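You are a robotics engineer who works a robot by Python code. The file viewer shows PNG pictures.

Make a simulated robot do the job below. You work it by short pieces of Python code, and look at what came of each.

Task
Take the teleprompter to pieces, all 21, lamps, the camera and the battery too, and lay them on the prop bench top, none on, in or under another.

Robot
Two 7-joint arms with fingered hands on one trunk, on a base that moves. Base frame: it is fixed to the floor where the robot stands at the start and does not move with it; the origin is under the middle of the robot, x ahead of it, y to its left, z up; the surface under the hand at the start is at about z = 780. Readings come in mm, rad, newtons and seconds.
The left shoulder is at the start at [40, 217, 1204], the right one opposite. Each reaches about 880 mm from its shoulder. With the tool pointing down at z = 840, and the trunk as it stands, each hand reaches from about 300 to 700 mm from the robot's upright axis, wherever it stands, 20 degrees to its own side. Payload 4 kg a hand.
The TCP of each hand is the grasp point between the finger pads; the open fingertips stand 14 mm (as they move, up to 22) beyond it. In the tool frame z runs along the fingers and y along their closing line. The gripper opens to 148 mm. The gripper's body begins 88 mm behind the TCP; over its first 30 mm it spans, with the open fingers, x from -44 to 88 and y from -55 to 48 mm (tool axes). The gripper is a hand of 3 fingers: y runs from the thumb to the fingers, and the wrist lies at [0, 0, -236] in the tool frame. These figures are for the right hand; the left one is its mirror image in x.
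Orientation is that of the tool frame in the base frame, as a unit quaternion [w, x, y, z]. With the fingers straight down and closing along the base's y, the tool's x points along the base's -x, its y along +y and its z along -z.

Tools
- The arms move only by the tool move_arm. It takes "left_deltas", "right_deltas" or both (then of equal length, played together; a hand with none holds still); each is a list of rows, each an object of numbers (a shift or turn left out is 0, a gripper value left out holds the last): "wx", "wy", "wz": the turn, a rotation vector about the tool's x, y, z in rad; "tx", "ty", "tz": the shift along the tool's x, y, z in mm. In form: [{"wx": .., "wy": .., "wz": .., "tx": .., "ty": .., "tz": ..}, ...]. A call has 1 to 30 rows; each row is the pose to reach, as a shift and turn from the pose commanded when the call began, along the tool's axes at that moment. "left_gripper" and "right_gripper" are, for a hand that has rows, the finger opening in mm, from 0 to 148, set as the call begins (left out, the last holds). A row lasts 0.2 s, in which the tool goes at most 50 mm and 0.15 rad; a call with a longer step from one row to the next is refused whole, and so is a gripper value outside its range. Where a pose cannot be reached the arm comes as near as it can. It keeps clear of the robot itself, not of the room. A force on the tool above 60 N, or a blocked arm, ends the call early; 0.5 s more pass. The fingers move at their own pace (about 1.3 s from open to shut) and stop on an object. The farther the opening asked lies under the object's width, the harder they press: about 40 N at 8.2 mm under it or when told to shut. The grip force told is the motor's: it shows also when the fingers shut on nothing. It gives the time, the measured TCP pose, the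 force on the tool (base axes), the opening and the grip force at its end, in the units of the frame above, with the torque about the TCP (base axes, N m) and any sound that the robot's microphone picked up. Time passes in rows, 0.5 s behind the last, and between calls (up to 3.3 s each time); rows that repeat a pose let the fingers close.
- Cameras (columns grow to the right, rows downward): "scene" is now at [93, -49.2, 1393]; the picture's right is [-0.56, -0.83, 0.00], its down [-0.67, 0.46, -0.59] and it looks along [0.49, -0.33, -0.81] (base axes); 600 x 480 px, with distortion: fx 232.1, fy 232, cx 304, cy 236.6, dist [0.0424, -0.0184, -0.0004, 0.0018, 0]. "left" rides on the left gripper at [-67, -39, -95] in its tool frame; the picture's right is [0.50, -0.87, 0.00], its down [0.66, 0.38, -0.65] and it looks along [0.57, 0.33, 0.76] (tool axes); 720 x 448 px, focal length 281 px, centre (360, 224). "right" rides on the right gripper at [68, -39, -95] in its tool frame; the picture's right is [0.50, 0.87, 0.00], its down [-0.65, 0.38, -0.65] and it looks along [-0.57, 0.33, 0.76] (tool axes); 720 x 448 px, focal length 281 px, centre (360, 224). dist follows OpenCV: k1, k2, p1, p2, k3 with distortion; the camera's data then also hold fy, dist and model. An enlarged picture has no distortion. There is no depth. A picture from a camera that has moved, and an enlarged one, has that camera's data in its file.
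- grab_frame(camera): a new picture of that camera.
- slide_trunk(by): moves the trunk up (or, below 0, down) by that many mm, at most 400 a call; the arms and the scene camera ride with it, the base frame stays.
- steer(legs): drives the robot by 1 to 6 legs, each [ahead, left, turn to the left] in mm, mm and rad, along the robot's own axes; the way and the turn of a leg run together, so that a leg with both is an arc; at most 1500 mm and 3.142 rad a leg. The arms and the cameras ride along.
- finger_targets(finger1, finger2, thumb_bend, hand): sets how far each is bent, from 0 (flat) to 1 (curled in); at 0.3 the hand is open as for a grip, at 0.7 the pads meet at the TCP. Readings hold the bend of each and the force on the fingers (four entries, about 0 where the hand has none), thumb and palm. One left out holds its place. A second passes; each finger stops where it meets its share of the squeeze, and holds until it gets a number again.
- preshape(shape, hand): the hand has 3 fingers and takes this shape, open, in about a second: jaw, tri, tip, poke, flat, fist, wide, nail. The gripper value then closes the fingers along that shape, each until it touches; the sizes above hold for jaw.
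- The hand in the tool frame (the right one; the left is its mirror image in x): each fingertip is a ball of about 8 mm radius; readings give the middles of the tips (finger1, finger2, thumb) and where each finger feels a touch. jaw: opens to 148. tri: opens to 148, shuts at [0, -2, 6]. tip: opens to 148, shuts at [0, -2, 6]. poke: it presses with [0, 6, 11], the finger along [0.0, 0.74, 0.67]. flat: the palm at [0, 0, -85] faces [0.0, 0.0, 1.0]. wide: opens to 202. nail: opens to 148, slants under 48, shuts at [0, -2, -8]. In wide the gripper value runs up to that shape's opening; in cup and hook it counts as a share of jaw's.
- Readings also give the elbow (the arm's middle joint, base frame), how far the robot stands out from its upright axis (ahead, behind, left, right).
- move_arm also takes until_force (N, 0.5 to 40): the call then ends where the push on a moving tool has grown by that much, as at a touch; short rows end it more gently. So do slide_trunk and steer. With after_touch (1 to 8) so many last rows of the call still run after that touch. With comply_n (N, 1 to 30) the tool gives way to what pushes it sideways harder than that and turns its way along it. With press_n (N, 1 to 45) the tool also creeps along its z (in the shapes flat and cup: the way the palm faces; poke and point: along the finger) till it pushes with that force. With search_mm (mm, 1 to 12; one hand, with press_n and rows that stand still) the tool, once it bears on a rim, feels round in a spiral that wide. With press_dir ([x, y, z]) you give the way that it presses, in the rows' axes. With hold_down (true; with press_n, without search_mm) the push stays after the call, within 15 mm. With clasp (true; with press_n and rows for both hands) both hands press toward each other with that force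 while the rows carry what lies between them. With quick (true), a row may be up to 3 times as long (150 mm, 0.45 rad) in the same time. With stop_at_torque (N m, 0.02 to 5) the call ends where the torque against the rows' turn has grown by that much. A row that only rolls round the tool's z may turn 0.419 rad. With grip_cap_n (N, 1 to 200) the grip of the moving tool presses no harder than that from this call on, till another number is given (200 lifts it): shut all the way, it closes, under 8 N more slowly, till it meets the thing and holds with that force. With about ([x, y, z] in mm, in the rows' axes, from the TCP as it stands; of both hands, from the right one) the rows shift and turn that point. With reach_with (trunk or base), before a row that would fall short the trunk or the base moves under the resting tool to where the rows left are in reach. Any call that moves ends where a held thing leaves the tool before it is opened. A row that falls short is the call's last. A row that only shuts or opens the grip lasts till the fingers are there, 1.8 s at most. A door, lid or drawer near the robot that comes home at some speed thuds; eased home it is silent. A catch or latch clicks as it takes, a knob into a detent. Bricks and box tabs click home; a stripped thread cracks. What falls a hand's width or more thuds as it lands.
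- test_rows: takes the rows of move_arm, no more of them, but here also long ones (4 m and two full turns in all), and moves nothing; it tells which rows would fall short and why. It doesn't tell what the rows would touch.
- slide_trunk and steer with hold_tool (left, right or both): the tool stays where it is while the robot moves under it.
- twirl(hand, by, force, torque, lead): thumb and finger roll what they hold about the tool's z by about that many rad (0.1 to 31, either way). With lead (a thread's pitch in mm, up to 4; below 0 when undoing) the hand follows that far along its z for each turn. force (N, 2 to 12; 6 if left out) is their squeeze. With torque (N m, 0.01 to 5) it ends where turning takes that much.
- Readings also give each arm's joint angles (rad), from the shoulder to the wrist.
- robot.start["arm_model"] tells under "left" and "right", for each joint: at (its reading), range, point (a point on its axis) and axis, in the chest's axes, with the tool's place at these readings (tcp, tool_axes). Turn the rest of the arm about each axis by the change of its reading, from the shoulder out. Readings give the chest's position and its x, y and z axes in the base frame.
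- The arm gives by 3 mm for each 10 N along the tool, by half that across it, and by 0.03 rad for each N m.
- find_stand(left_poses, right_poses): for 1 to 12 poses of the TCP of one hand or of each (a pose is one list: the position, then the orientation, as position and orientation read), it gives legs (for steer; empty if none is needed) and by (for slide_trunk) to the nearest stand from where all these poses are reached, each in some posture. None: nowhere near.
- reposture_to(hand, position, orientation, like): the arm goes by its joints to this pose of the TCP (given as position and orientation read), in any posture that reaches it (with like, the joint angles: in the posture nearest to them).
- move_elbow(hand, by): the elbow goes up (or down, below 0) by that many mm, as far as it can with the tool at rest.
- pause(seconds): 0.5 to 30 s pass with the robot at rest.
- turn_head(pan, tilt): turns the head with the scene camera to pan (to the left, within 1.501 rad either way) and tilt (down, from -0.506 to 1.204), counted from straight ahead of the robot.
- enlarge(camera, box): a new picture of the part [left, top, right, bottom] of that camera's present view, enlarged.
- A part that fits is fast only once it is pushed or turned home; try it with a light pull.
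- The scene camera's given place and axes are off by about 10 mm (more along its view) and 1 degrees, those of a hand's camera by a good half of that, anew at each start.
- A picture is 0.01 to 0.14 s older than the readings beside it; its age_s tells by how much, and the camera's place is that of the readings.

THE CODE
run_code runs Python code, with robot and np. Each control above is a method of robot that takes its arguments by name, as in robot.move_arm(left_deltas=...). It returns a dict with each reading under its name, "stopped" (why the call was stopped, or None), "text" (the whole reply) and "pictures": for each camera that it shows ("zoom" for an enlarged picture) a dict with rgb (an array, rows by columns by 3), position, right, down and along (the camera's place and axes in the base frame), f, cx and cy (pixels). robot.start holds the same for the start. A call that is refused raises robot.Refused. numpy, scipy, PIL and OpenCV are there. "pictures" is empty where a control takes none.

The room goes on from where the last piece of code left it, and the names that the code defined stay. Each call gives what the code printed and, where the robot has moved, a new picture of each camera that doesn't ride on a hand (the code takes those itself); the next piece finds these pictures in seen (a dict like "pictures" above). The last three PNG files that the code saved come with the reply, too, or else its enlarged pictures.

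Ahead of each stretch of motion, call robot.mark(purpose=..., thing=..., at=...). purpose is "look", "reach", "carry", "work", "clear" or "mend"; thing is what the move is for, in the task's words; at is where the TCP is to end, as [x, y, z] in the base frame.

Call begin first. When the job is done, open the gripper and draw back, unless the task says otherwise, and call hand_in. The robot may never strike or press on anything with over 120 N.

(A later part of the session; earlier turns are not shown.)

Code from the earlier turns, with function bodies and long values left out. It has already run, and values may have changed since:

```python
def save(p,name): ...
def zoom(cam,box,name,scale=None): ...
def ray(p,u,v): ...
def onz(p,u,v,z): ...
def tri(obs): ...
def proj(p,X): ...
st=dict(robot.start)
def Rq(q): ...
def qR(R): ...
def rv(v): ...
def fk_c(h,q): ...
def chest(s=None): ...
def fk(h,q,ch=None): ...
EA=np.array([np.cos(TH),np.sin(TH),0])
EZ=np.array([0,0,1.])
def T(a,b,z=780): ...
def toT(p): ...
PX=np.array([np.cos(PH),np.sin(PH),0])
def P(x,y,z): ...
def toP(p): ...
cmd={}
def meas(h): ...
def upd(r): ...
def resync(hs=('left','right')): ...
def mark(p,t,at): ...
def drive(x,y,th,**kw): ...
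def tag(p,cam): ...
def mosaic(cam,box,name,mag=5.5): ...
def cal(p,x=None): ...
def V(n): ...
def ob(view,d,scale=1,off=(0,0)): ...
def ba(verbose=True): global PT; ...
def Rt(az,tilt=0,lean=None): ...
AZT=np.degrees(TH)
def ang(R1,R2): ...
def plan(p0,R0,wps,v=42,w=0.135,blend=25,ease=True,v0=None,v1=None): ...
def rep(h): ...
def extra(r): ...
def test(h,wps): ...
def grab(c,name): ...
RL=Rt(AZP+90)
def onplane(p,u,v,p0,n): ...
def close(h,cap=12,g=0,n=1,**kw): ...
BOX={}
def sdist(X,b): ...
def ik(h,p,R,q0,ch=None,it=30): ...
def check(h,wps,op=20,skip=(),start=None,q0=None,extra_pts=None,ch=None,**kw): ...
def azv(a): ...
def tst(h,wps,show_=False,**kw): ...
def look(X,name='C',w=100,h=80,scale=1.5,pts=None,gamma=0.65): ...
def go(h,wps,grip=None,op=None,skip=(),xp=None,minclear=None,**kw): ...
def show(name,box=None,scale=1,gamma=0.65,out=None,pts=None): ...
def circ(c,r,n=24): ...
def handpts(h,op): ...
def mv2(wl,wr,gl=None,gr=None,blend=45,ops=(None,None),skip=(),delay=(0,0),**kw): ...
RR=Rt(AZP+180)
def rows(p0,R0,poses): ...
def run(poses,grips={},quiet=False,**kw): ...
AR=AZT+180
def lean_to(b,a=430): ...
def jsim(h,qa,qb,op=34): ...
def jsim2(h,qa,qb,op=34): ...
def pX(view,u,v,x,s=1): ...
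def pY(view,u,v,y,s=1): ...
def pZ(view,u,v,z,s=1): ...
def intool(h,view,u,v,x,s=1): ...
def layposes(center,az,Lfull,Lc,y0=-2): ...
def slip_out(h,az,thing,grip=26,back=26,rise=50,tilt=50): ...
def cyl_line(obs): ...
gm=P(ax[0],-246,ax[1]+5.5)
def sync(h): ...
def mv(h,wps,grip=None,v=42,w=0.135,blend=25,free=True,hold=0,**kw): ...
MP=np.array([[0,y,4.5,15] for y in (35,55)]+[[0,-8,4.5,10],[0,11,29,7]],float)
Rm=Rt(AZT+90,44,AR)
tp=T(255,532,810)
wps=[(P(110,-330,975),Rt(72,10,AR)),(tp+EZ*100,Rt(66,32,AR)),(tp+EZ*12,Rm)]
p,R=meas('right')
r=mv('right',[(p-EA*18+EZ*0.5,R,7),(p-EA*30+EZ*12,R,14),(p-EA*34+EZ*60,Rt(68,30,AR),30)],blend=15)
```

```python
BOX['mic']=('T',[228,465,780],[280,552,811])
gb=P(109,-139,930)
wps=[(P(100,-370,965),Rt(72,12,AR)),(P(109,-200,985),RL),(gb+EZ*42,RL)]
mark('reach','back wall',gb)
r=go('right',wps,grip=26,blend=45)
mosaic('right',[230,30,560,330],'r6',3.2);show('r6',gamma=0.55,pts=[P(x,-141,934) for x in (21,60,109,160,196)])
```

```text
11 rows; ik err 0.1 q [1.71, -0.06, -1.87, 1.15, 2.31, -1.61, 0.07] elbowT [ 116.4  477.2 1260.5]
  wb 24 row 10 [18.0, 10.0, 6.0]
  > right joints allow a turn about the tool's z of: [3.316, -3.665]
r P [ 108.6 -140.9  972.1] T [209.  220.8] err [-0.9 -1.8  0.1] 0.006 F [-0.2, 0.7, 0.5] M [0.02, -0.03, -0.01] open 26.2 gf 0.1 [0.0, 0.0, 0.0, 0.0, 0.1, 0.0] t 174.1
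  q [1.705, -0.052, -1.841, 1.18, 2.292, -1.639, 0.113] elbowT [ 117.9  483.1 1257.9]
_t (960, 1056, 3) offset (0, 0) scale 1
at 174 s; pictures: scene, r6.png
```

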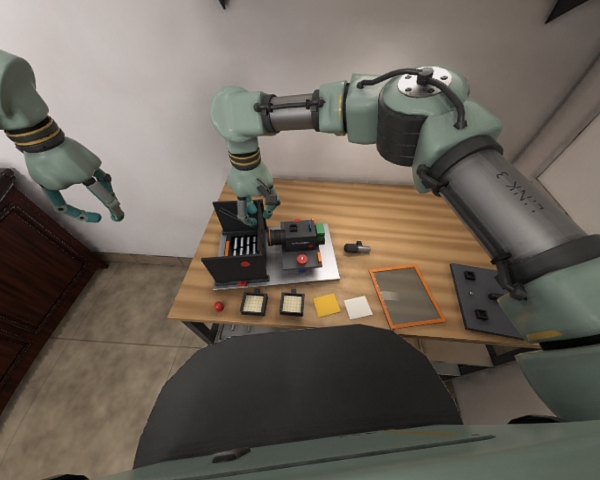

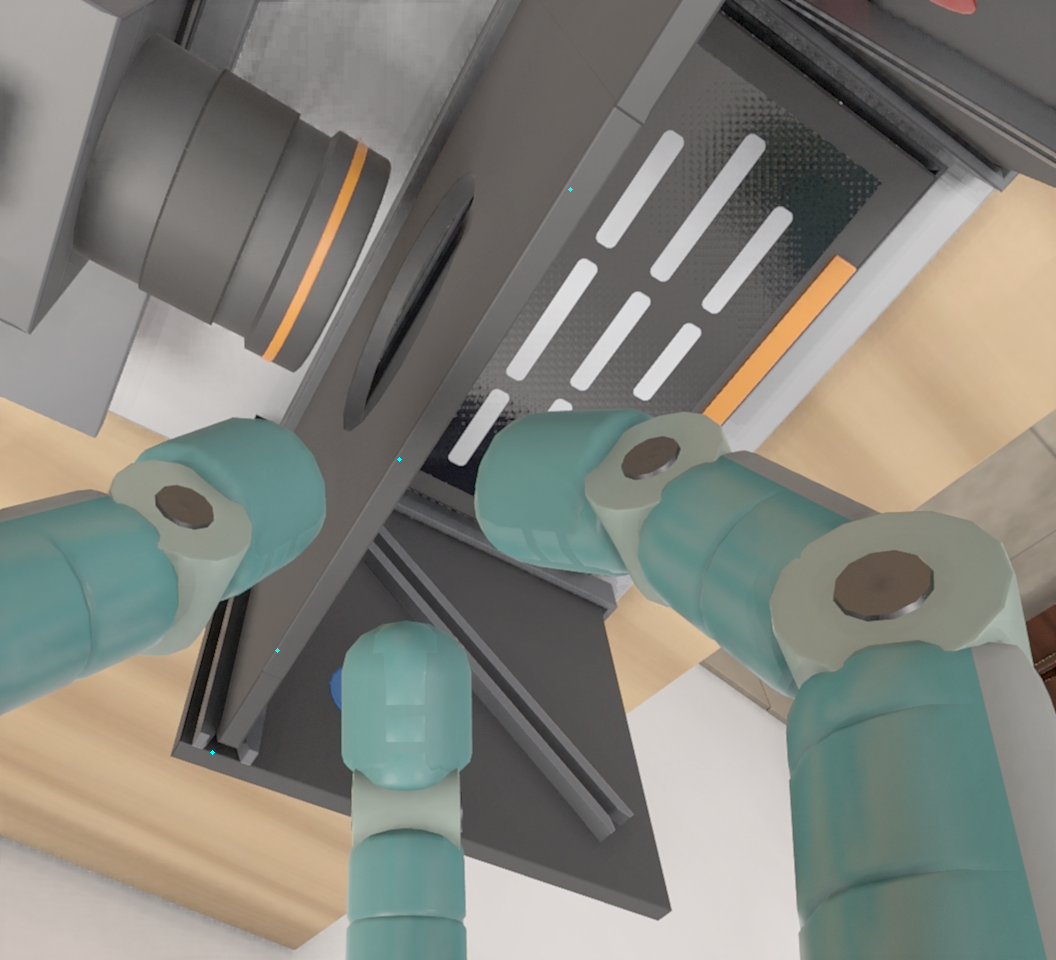

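```python
ob('r6',dict(wb_f=(228,742),wf_r=(172,756),wf_l=(661,920),wf_li=(672,910)));ob('D',dict(wb_f=(560,124),wf_r=(589,105),wf_l=(181,127),wf_li=(178,137)),1.5)
ba(False)
for k in 'wb_f wf_r wf_l wf_li wn_r wn_ri'.split(): print(k,toP(PT[k]))
zb=PT['wb_f'][2];e1=pZ('r6',629,115,zb);e2=pZ('r6',410,465,zb);print(e1,e2)
```

```text
scene [-15.3   1.8  15.4] [0.03, 0.83, -0.6]
left [-2.6  1.7  1.6] [-0.21, -0.15, 0.39]
right [ 2.4 -2.  -0.1] [-0.51, -0.25, 0.45]
rms 0.81 [(np.float64(3.1), 'wn_r', 'l10'), (np.float64(2.5), 'wn_r', 'r5'), (np.float64(2.4), 'roof_fr', 'r0'), (np.float64(2.3), 'wh_n', 'B')]
wb_f [ 193.7 -138.8  932.7]
wf_r [ 196.5 -149.5  939.1]
wf_l [198.8 -10.8 937. ]
wf_li [194.8 -10.1 935.9]
wn_r [  13.3 -150.6  936.5]
wn_ri [  20.  -149.4  934.4]
[  49.3 -139.3  932.7] [ 110.4 -138.4  932.7]
at 174 s; pictures: none, as the robot has not moved
```

```python
gb=P(108,-137.2,928.5)
r=mv('right',[(gb,RL)],v=20)
r=close('right',22,n=2)
mark('carry','back wall',T(440,750,806))
p,R=cmd['right']
print(tst('right',[(p+EZ*160,R)]))
r=mv('right',[(p+EZ*15,R,6),(p+EZ*60,R,22)],free=False,until_force=16,blend=15)
if not r['stopped']: r=mv('right',[(p+EZ*160,R,28)],free=False,blend=15)
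print(st['right_fingertips'],st['right_touch'],st['right_joint angles'])
look(P(108,-140,990),w=130,h=120,scale=1.2);grab('right','r3');show('r3',scale=1.2)
```

```text
> right joints allow a turn about the tool's z of: [3.316, -3.316]
r P [ 106.2 -135.8  926.8] T [205.7 216.2] err [-1.4  1.8 -1.7] 0.006 F [-0.4, 0.4, 0.5] M [0.03, -0.01, 0.03] open 26.2 gf 0.1 [0.0, 0.1, 0.0, 0.0, 0.1, 0.1] t 175.7
  > right joints allow a turn about the tool's z of: [3.316, -3.316]
r P [ 106.7 -135.4  926. ] T [206.2 215.7] err [-0.8  2.  -2.5] 0.006 F [0.1, 0.2, 0.0] M [-0.03, 0.01, -0.02] open 5.3 gf 22.5 [0.0, 20.8, 0.0, 0.0, 20.2, 0.0] t 177.4
  tips [[6.1, 5.1, 4.3], [-4.4, 3.6, 4.3], [0.1, -10.6, 4.8]] [0.71, 0.71, 0.68]
every row is in reach
  > right joints allow a turn about the tool's z of: [3.316, -3.665]
r P [ 106.8 -135.9  988.8] T [206.4 216.2] err [-0.8  1.5  0.3] 0.001 F [-0.5, -0.4, -1.2] M [-0.01, 0.02, -0.03] open 5.2 gf 21.7 [0.0, 22.1, 0.0, 0.0, 21.8, 0.1] t 180.7
  > right joints allow a turn about the tool's z of: [3.142, -3.84]
r P [ 107.  -135.8 1088.4] T [206.5 216. ] err [-0.6  1.6 -0.1] 0.002 F [0.5, 0.2, -1.9] M [-0.01, 0.01, 0.01] open 5.2 gf 22.3 [0.0, 22.5, 0.0, 0.0, 21.8, 0.0] t 182.5
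[[6.1, 5.1, 4.3], [-5.4, 4.7, 4.9], [0.1, -10.6, 4.8]] [None, [-1.9, 1.4, 4.9], [-0.2, -6.2, 4.2]] [1.888, -0.063, -1.77, 1.121, 2.525, -1.833, 0.15]
_t (792, 858, 3) offset (0, 0) scale 1.2
_t (538, 864, 3) offset (0, 0) scale 1.2
at 183 s; pictures: scene, C.png, r3.png
```

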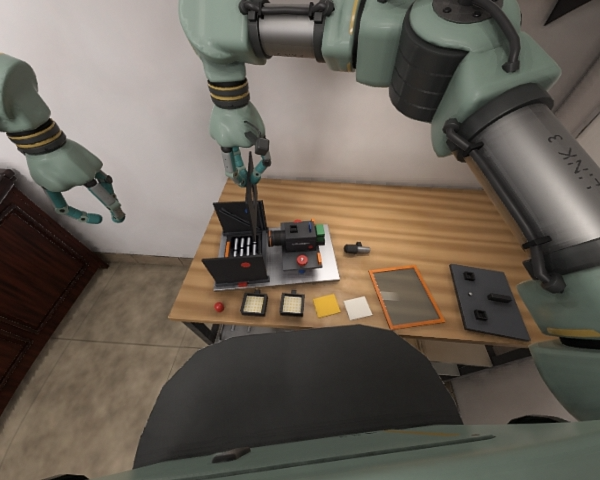

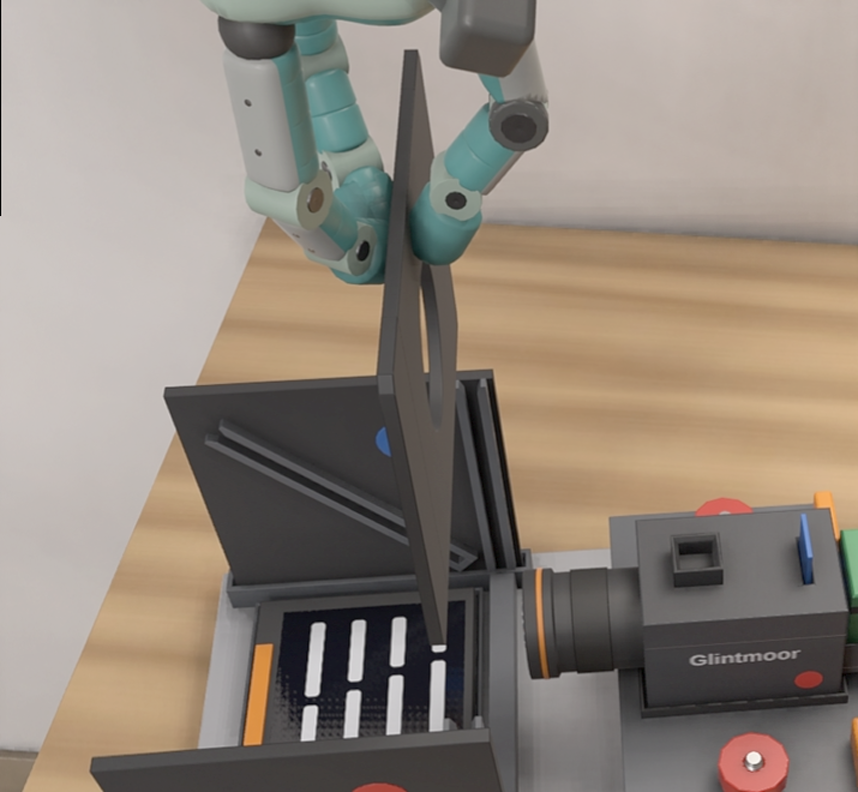

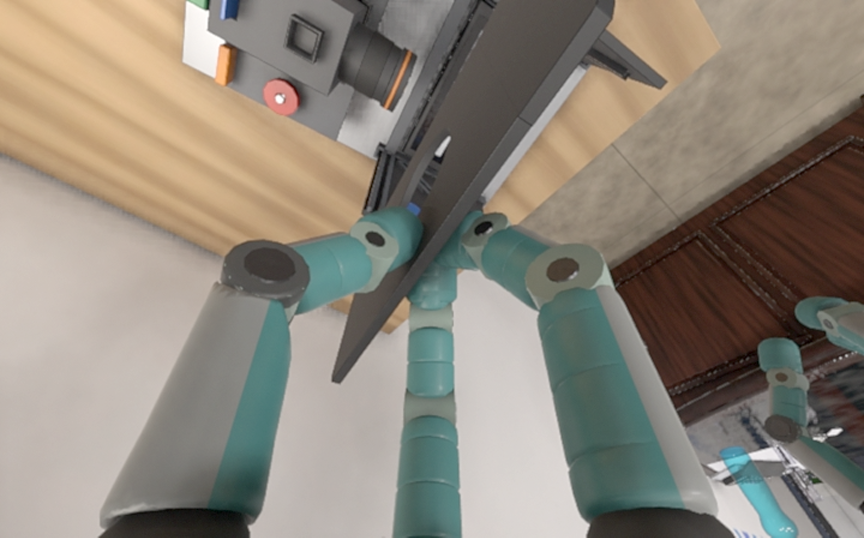

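```python
print(intool('right','C',439,645,86,1.2),intool('right','C',386,377,86,1.2))
del BOX['wb']
WP=np.array([[x,-2+z*0.08,z,2] for x in (-88,-45,0,45,87) for z in (-7,60,130)],float)
AZ=AR
at=layposes(T(500,745),AZ,136,124);pa,Ra=at(72,57);pb,Rb=at(22,62)
wps=[(P(125,-260,1085),Rt(95,0)),(T(340,600,1020),Rt(140,22)),(pa+EZ*70,Rt(AZ,48)),(pa+EZ*18,Ra)]
check('right',wps,op=5,extra_pts=WP,blend=60,v=36);check('right',wps+[(pb,Rb)],op=26,blend=60);print(tst('right',wps+[(pb,Rb)],blend=60))
```

```text
[ 86.   -1.3 113. ] [ 86.   -4.4 -11.8]
22 rows; ik err 0.1 q [0.9, 0.94, -1.17, 1.24, 0.58, -0.58, -1.97] elbowT [  10.8  830.9 1085.6]
  table 14 row 21 [-88.0, 8.0, 130.0]
  wf 22 row 1 [-88.0, 8.0, 130.0]
  wn 22 row 1 [87.0, 8.0, 130.0]
21 rows; ik err 0.1 q [0.64, 0.84, -0.95, 1.15, 0.09, -0.42, -1.76] elbowT [ -16.6  813.3 1024.4]
  table 4 row 20 [18.0, 10.0, 6.0]
every row is in reach
at 183 s; pictures: scene
```

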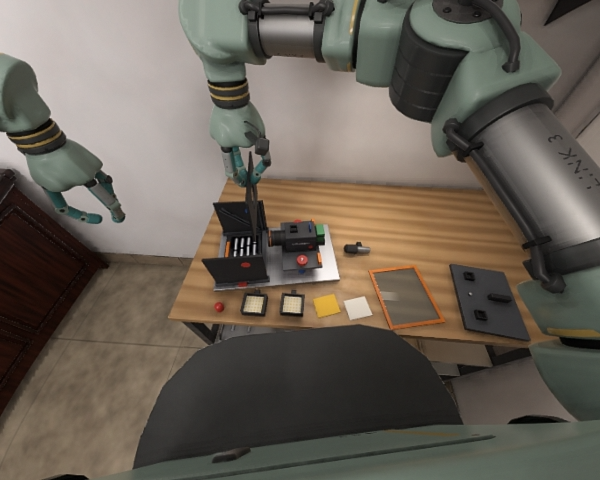

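```python
WP=np.array([[x,-2+z*0.08,z,2] for x in (-88,-45,0,45,87) for z in (-7,60,118)],float)
at=layposes(T(503,745),AZ,125,112);pa,Ra=at(66,57);pb,Rb=at(22,61)
wps=[(P(125,-260,1085),Rt(95,0)),(T(340,600,1020),Rt(140,22)),(pa+EZ*70,Rt(AZ,48)),(pa+EZ*18,Ra)]
mark('carry','back wall',pb)
r=go('right',wps,op=5,xp=WP,blend=60,v=36)
print(st['right_fingertips'])
arc=[at(hh,t) for hh,t in [(66,57),(45,59.5),(22,61)]]
r=mv('right',[(a,b,13) for a,b in arc],blend=20)
print(st['right_fingertips'],st['right_touch'],st['right_joint angles'])
look(T(480,745,800),w=110,h=80,scale=1.4);grab('right','r3');show('r3',scale=1.2)
```

```text
22 rows; ik err 0.1 q [0.91, 0.91, -1.17, 1.18, 0.59, -0.54, -2.02] elbowT [  16.7  822.5 1081.4]
  table 15 row 21 [87.0, 7.0, 118.0]
  > right joints allow a turn about the tool's z of: [6.283, -2.443]
r P [ 275.5 -701.9  867.1] T [468.3 745.6] err [-0.8 -0.3 -0.5] 0.004 F [0.3, -0.4, -1.9] M [0.01, 0.05, 0.02] open 5.3 gf 22.3 [0.0, 0.0, 0.0, 0.1, 21.2, 0.1] t 188.3
  q [0.932, 0.929, -1.204, 1.215, 0.583, -0.567, -1.977] elbowT [  14.5  829.9 1084.2]
[[6.1, 5.1, 4.3], [-4.3, 5.5, 4.9], [0.1, -10.6, 4.8]]
  > right joints allow a turn about the tool's z of: [6.283, -2.793]
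r P [ 257.  -697.   806.2] T [449.3 743.8] err [0.3 1.2 1. ] 0.006 F [0.5, -0.4, 0.8] M [-0.05, -0.11, -0.03] open 4.7 gf 22.1 [0.1, 0.0, 0.0, 0.1, 26.0, 0.0] t 190.2
[[5.7, 6.3, 5.2], [-4.2, 6.0, 5.2], [-0.2, -9.4, 5.0]] [None, None, [-0.1, -5.3, 5.5]] [0.686, 0.845, -0.984, 1.141, 0.164, -0.435, -1.808]
_t (724, 847, 3) offset (0, 0) scale 1.4
_t (538, 864, 3) offset (0, 0) scale 1.2
at 190 s; pictures: scene, C.png, r3.png
```

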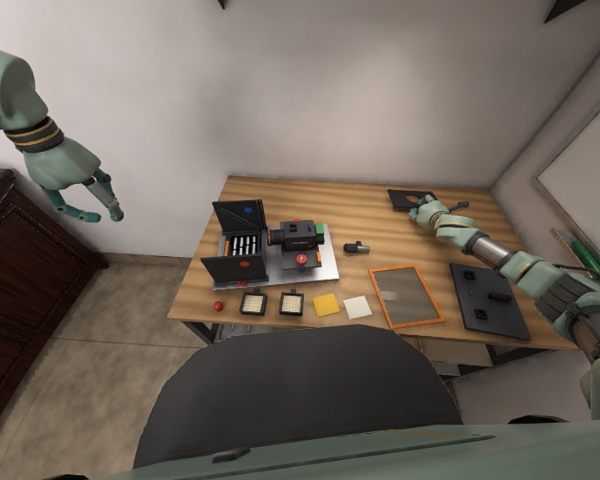

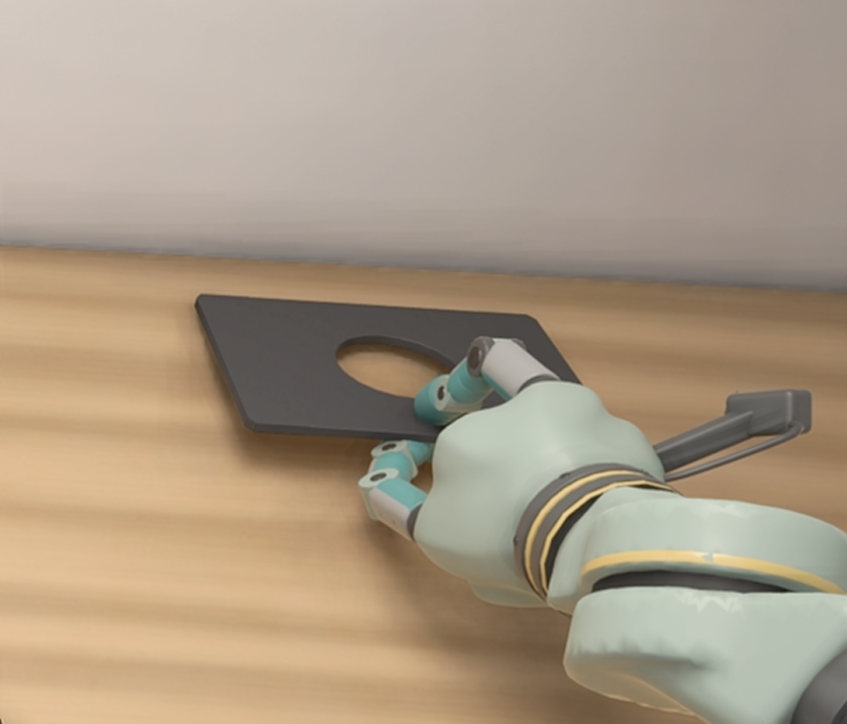

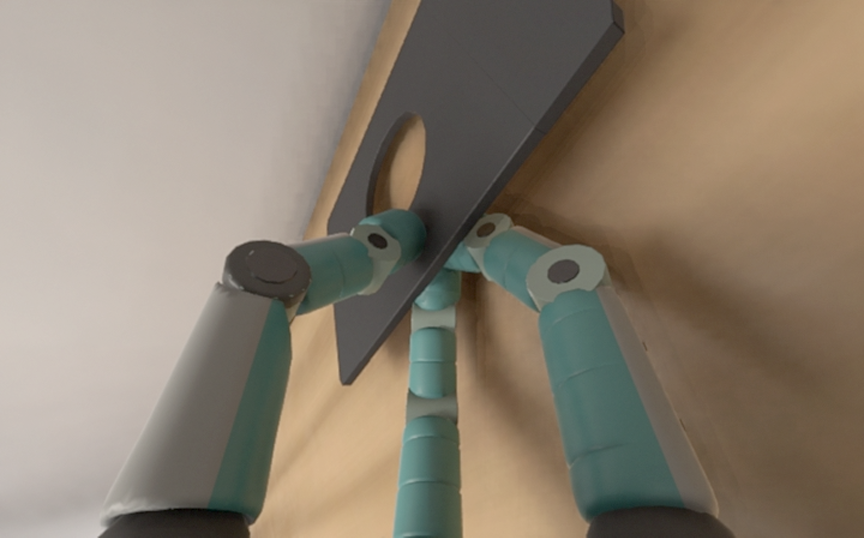

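```python
p,R=meas('right');d=azv(AZ)
mark('clear','back wall',p+d*34+EZ*50)
r=mv('right',[(p+d*4+EZ*2,R,6),(p+d*28+EZ*3,Rt(AZ,55),16)],grip=32,blend=12)
look(T(480,745,800),w=110,h=80,scale=1.4);grab('right','r3');show('r3',scale=1.2)
```

```text
> right joints allow a turn about the tool's z of: [6.283, -2.618]
r P [ 230.1 -693.2  809.6] T [422.1 744.6] err [ 0.4 -1.1  0.4] 0.004 F [-0.2, 0.0, 0.9] M [0.04, -0.02, -0.03] open 32.3 gf 0.0 [0.0, 0.0, 0.1, 0.1, 0.0, 0.0] t 191.5
_t (724, 847, 3) offset (0, 0) scale 1.4
_t (538, 864, 3) offset (0, 0) scale 1.2
at 191 s; pictures: scene, C.png, r3.png
```

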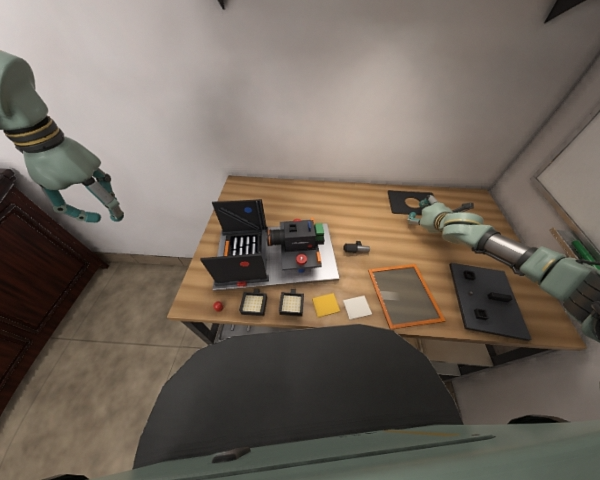

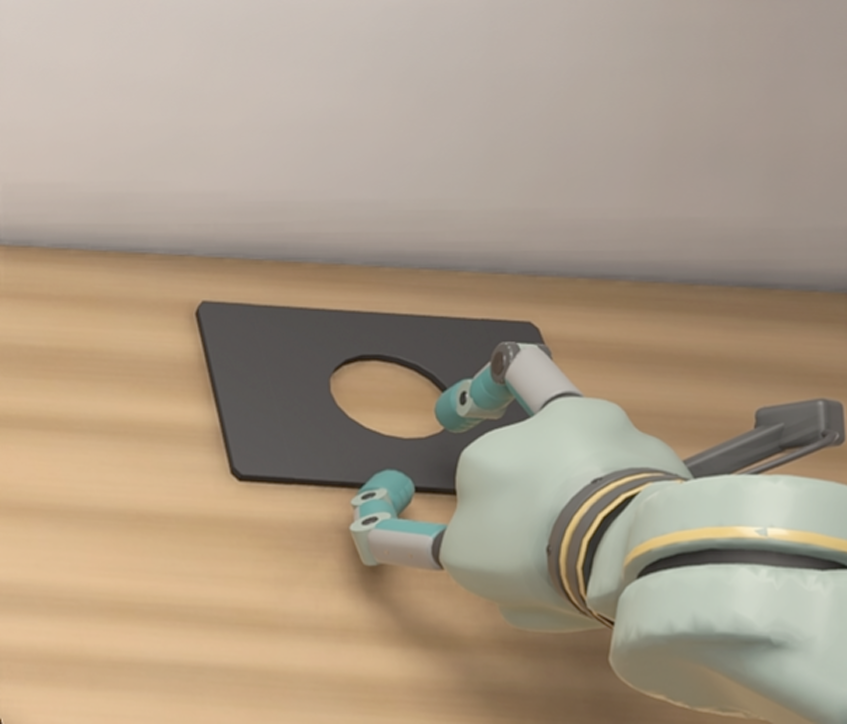

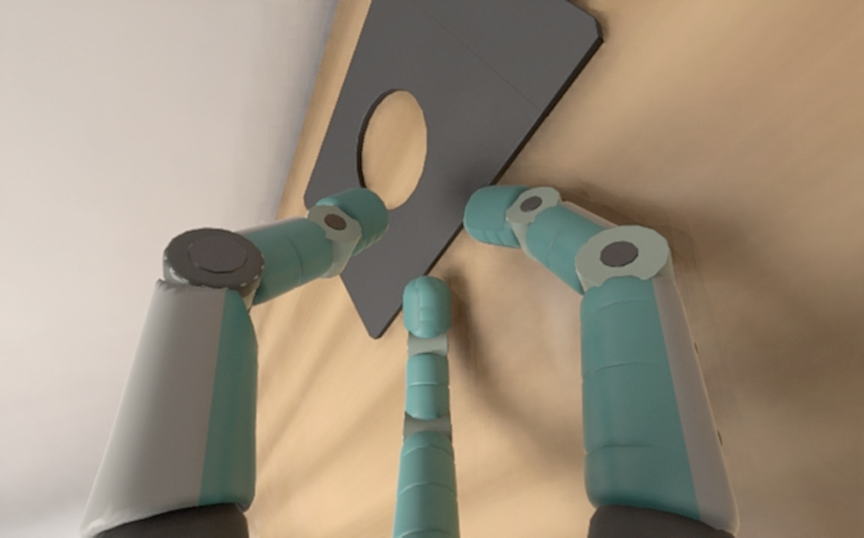

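```python
print('back',[toT(onz(V('C'),u/1.4,v/1.4,784)) for u,v in [(199,302),(537,322),(232,478)]])
BOX['back']=('T',[428,655,780],[560,832,785])
p,R=meas('right');gn=P(14.5,-80.5,931)
wps=[(p+EZ*45-EA*10,Rt(AZ,48),30),(T(250,520,970),Rt(160,18)),(P(25,-150,990),RR),(gn+EZ*42,RR)]
mark('reach','near side wall',gn)
r=go('right',wps,blend=50)
mosaic('right',[230,0,520,330],'r7',3);show('r7',gamma=0.55,pts=[P(17.5,y,936) for y in (-10,-40,-80,-120,-150)])
```

```text
back [array([556.2, 654.8, 784. ]), array([556.2, 827.6, 784. ]), array([429.5, 651.2, 784. ])]
21 rows; ik err 0.3 q [1.52, -0.12, -1.54, 1.41, 2.15, -1.95, -0.98] elbowT [ 111.   456.5 1203.1]
  back 7 row 0 [-21.0, 12.0, 6.0]
  table 9 row 0 [-21.0, 12.0, 6.0]
  wn 26 row 20 [21.0, 12.0, 6.0]
  > right joints allow a turn about the tool's z of: [4.189, -2.443]
r P [ 12.1 -80.3 974.1] T [103.6 177.4] err [-2.3  0.9  1.1] 0.003 F [0.3, -0.2, -0.6] M [-0.01, 0.02, -0.01] open 31.6 gf 0.1 [0.0, 0.0, 0.0, 0.0, 0.0, 0.1] t 196.8
  q [1.55, -0.119, -1.557, 1.435, 2.169, -1.929, -0.963] elbowT [ 112.3  458.5 1210.9]
_t (988, 871, 3) offset (0, 0) scale 1
at 197 s; pictures: scene, r7.png
```

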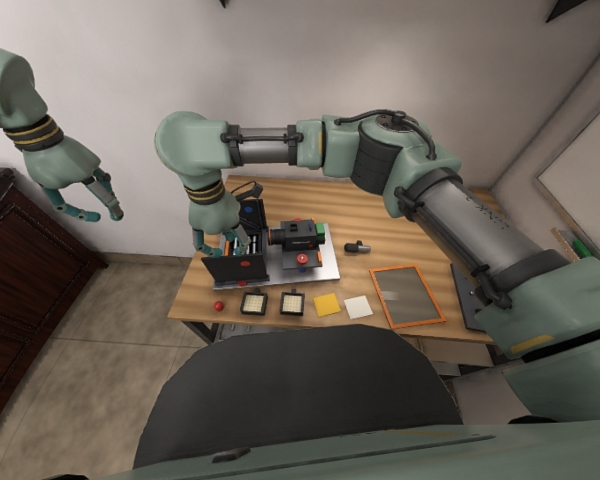

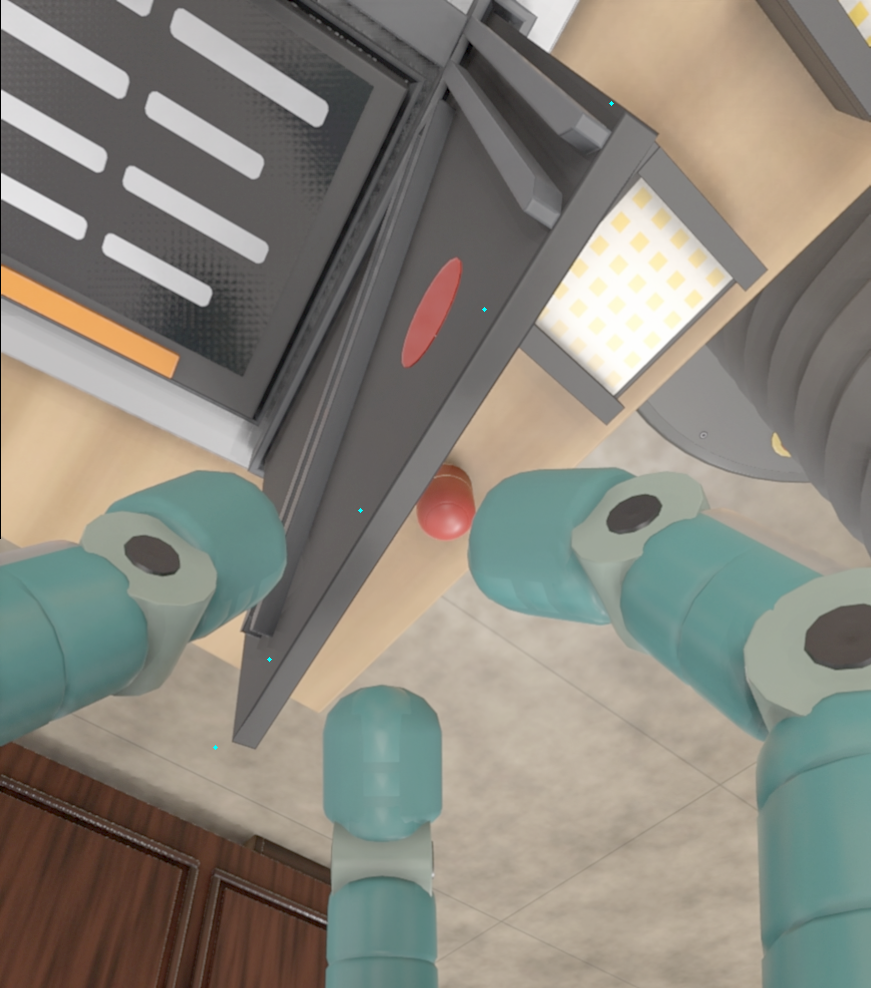

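```python
for z in (933,936): print([pZ('r7',u,v,z) for u,v in [(233,742),(256,749),(624,111),(659,134)]])
mosaic('left',[345,160,535,340],'l12',4);show('l12',gamma=0.55,pts=[P(x,y,936) for x in (12,197) for y in (-10,-80,-150)])
look(P(100,-80,880),name='E',w=90,h=100,scale=1.4,gamma=0.55)
```

```text
[array([ 13.6, -10.3, 933. ]), array([  8. , -10.7, 933. ]), array([  14.6, -150.2,  933. ]), array([   8.7, -150.5,  933. ])]
[array([ 14.4, -13.4, 936. ]), array([  9. , -13.8, 936. ]), array([  15.4, -150.2,  936. ]), array([   9.6, -150.5,  936. ])]
_t (720, 760, 3) offset (0, 0) scale 1
_t (766, 844, 3) offset (0, 0) scale 1.4
at 197 s; pictures: l12.png, E.png
```

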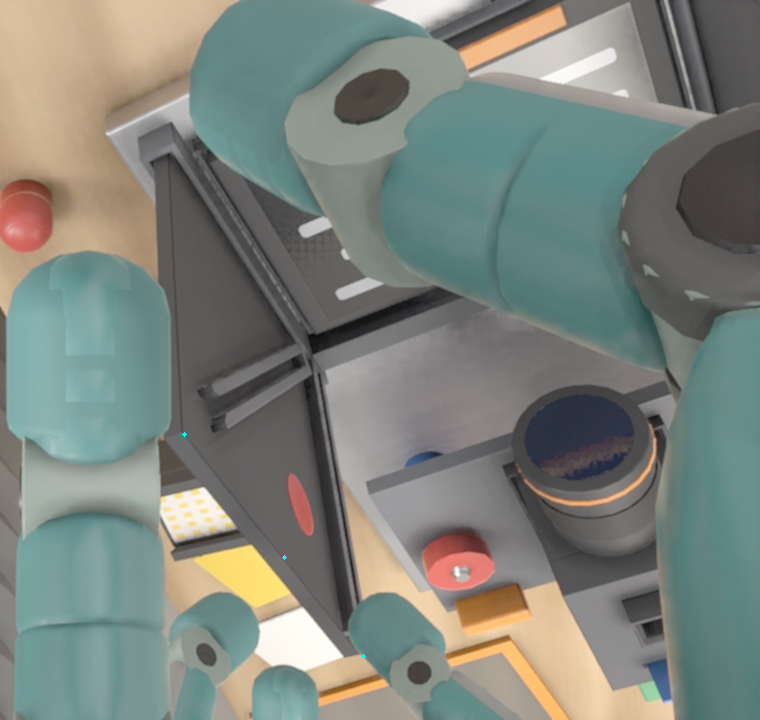

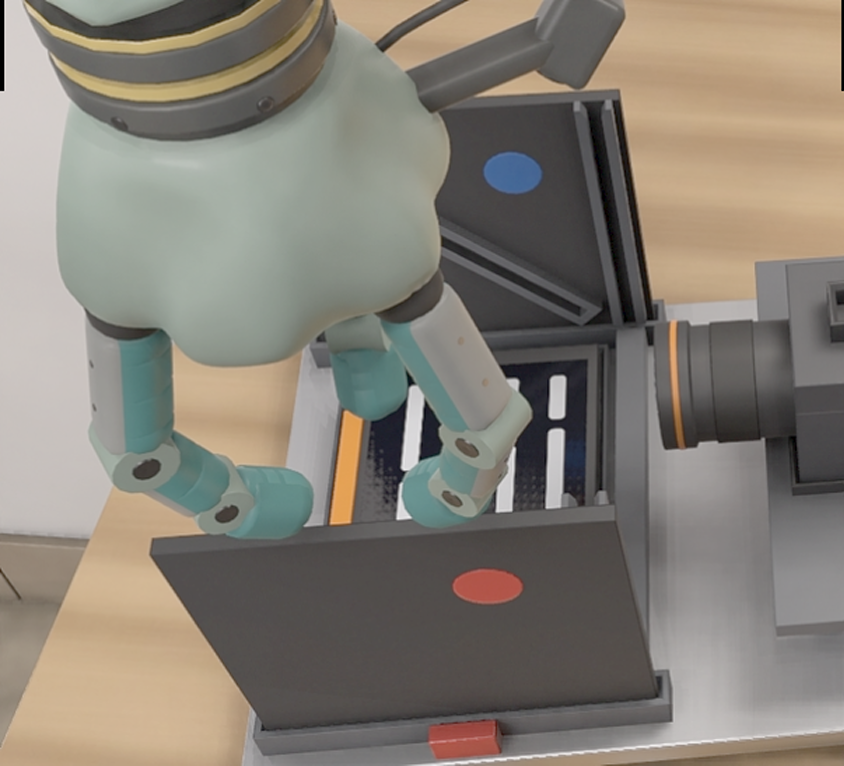

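```python
gn=P(9,-80.5,928.5)
r=mv('right',[(gn,RR)],v=20)
r=close('right',22,n=2)
mark('carry','near side wall',T(445,555,806))
p,R=cmd['right']
r=mv('right',[(p+PX*4+EZ*1.5,R,4),(p+PX*5+EZ*16,R,6),(p+PX*5+EZ*40,R,20)],free=False,until_force=18,blend=15)
print(st['right_fingertips'],st['right_touch'])
look(P(100,-80,880),name='E',w=90,h=100,scale=1.4,gamma=0.55)
```

```text
> right joints allow a turn about the tool's z of: [4.538, -2.443]
r P [ 10.7 -79.7 927.4] T [102.1 177.1] err [ 1.8  0.3 -1.1] 0.004 F [1.1, 0.8, 0.3] M [-0.02, 0.03, 0.01] open 31.6 gf 0.1 [0.0, 0.0, 0.0, 0.0, 0.0, 0.1] t 198.1
  > right joints allow a turn about the tool's z of: [4.538, -2.443]
r P [ 10.9 -80.7 926.8] T [102.5 178. ] err [ 1.8 -0.7 -1.7] 0.004 F [-0.1, 0.0, 0.1] M [0.01, 0.0, 0.01] open 7.4 gf 22.0 [7.6, 9.3, 0.0, 0.0, 11.2, 0.0] t 199.8
  tips [[8.0, 4.6, 3.5], [-4.5, 5.2, 5.2], [0.0, -12.3, 6.4]] [0.7, 0.71, 0.68]
  > right joints allow a turn about the tool's z of: [4.363, -2.443]
r P [ 15.3 -81.9 966.7] T [107.  178.4] err [ 0.9 -1.7 -1.8] 0.004 F [0.2, -0.5, -1.3] M [0.01, 0.01, -0.03] open 7.6 gf 21.8 [0.1, 21.4, 0.1, 0.1, 22.1, 0.0] t 202.2
[[6.9, 5.2, 3.2], [-4.2, 5.0, 4.9], [-0.4, -11.5, 5.3]] [None, [-2.4, 2.4, 5.2], [0.1, -5.9, 5.6]]
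_t (766, 844, 3) offset (0, 0) scale 1.4
at 202 s; pictures: scene, E.png
```

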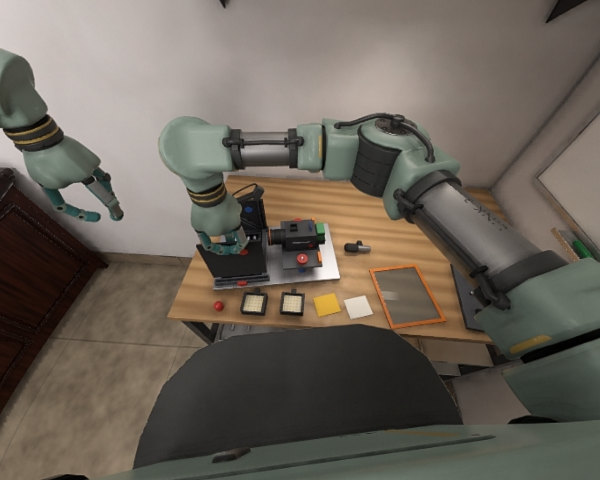

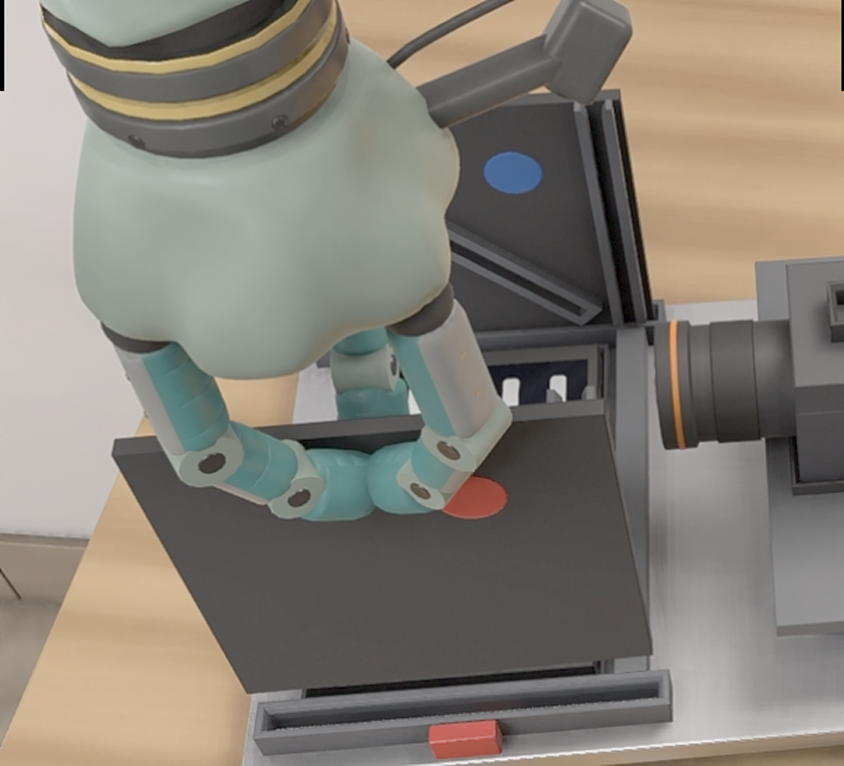

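```python
del BOX['wn'];BOX['camera']=('P',[78,-320,838],[140,-150,917])
WP=np.array([[x,-3+z*0.08,z,3] for x in (-71,0,71) for z in (-7,60,133)],float)
at=layposes(T(497,552),AZ,139,127,-3);pa,Ra=at(75,57);pb,Rb=at(22.5,61)
wps=[(P(12,-130,1035),RR),(T(190,520,1025),Rt(158,12)),(pa+EZ*75,Rt(AZ,46)),(pa+EZ*18,Ra)]
check('right',wps+[(pb,Rb)],op=32,blend=60)
mark('carry','near side wall',pb)
r=go('right',wps,op=7,xp=WP,blend=55,v=36)
print(st['right_fingertips'])
arc=[at(hh,t) for hh,t in [(75,57),(48,59.5),(22.5,61)]]
r=mv('right',[(a,b,13) for a,b in arc],blend=20)
print(st['right_fingertips'],st['right_touch'],st['right_joint angles'])
look(T(480,560,800),w=110,h=80,scale=1.4);grab('right','r3');show('r3',scale=1.2)
```

```text
23 rows; ik err 0.1 q [0.81, 0.61, -1.23, 1.32, 0.14, -0.95, -1.42] elbowT [  35.1  732.6 1008.5]
  table 2 row 22 [21.0, 12.0, 6.0]
  mic 21 row 22 [0.0, 39.0, -135.0]
23 rows; ik err 0.1 q [0.98, 0.66, -1.24, 1.4, 0.47, -1.06, -1.59] elbowT [  61.   742.  1054.5]
  table 14 row 22 [-71.0, 8.0, 133.0]
  camera 16 row 10 [-71.0, 8.0, 133.0]
  lamp2 26 row 0 [0.0, 8.0, 133.0]
  shelf 27 row 2 [71.0, 8.0, 133.0]
  > right joints allow a turn about the tool's z of: [4.538, -2.443]
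r P [ 298.5 -507.9  876.6] T [458.2 550.4] err [1.4 1.1 0.8] 0.001 F [-0.1, 0.4, -1.6] M [0.01, 0.06, -0.01] open 7.5 gf 22.1 [0.0, 0.1, 0.1, 0.0, 19.5, 0.0] t 207.7
  q [1.0, 0.663, -1.271, 1.428, 0.492, -1.1, -1.56] elbowT [  64.7  746.4 1055.8]
[[6.9, 5.2, 3.2], [-2.5, 5.4, 4.2], [-0.4, -11.5, 5.3]]
  > right joints allow a turn about the tool's z of: [4.189, -2.618]
r P [ 275.4 -504.2  805.9] T [434.8 550.7] err [0.5 1.2 1.1] 0.005 F [0.5, -0.5, -0.1] M [-0.04, -0.12, -0.01] open 8.1 gf 21.5 [0.0, 0.0, 0.1, 0.1, 25.8, 0.0] t 209.8
[[6.0, 7.1, 3.6], [-4.0, 6.1, 5.0], [0.1, -10.7, 4.4]] [None, None, [0.5, -5.8, 6.4]] [0.827, 0.627, -1.253, 1.361, 0.15, -0.986, -1.393]
_t (728, 847, 3) offset (0, 0) scale 1.4
_t (538, 864, 3) offset (0, 0) scale 1.2
at 210 s; pictures: scene, C.png, r3.png
```

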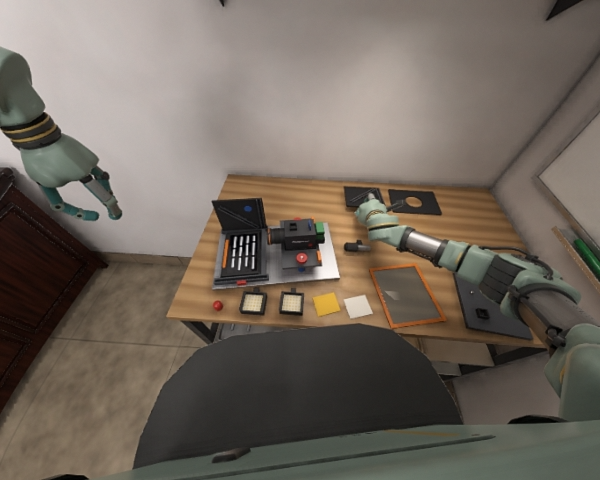

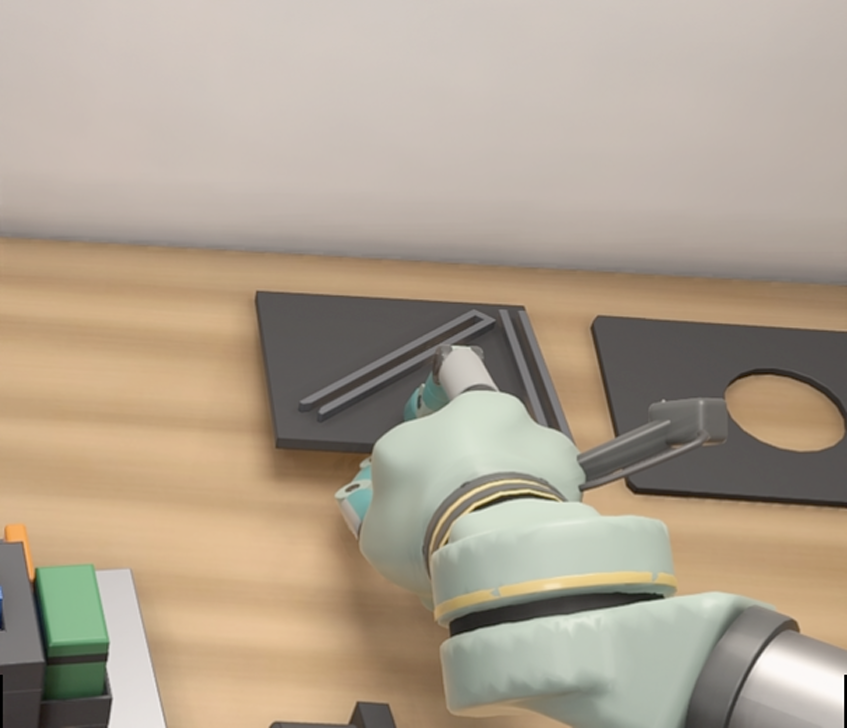

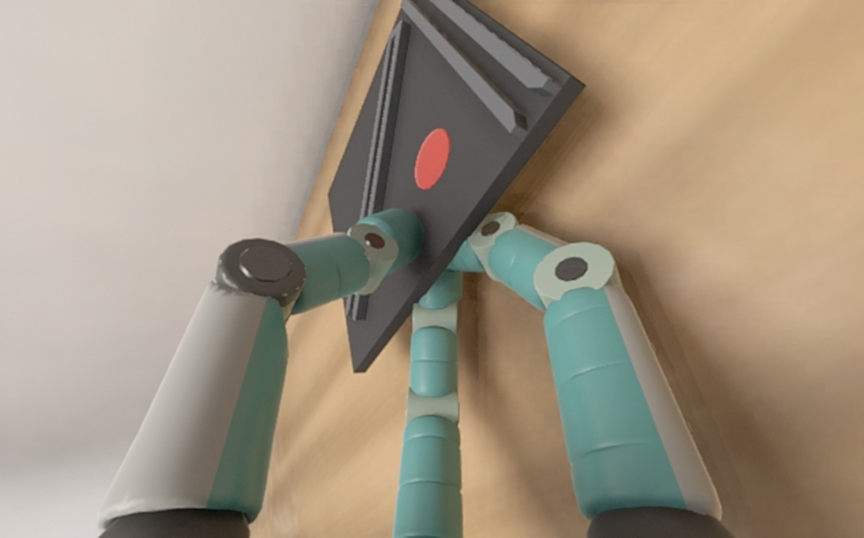

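```python
def slide_out(h,az,thing,grip=32,back=28,tilt=55):
    p,R=meas(h);d=azv(az)
    mark('clear',thing,p+d*back+EZ*3)
    return mv(h,[(p+d*4+EZ*2,R,6),(p+d*back+EZ*3,Rt(az,tilt),16)],grip=grip,blend=12)
r=slide_out('right',AZ,'near side wall')
look(T(480,560,800),w=110,h=80,scale=1.1)
mosaic('scene',[205,190,345,295],'F',6);show('F',scale=1.5,gamma=0.5)
```

```text
> right joints allow a turn about the tool's z of: [4.189, -2.443]
r P [ 246.7 -500.8  806.6] T [406.  552.2] err [-1.4 -1.  -2.3] 0.004 F [-0.6, 0.2, 0.5] M [0.01, -0.01, 0.0] open 33.9 gf 0.1 [0.0, 0.1, 0.1, 0.0, 0.1, 0.0] t 211.0
_t (572, 666, 3) offset (0, 0) scale 1.1
_t (942, 1257, 3) offset (0, 0) scale 1.5
at 211 s; pictures: scene, C.png, F.png
```

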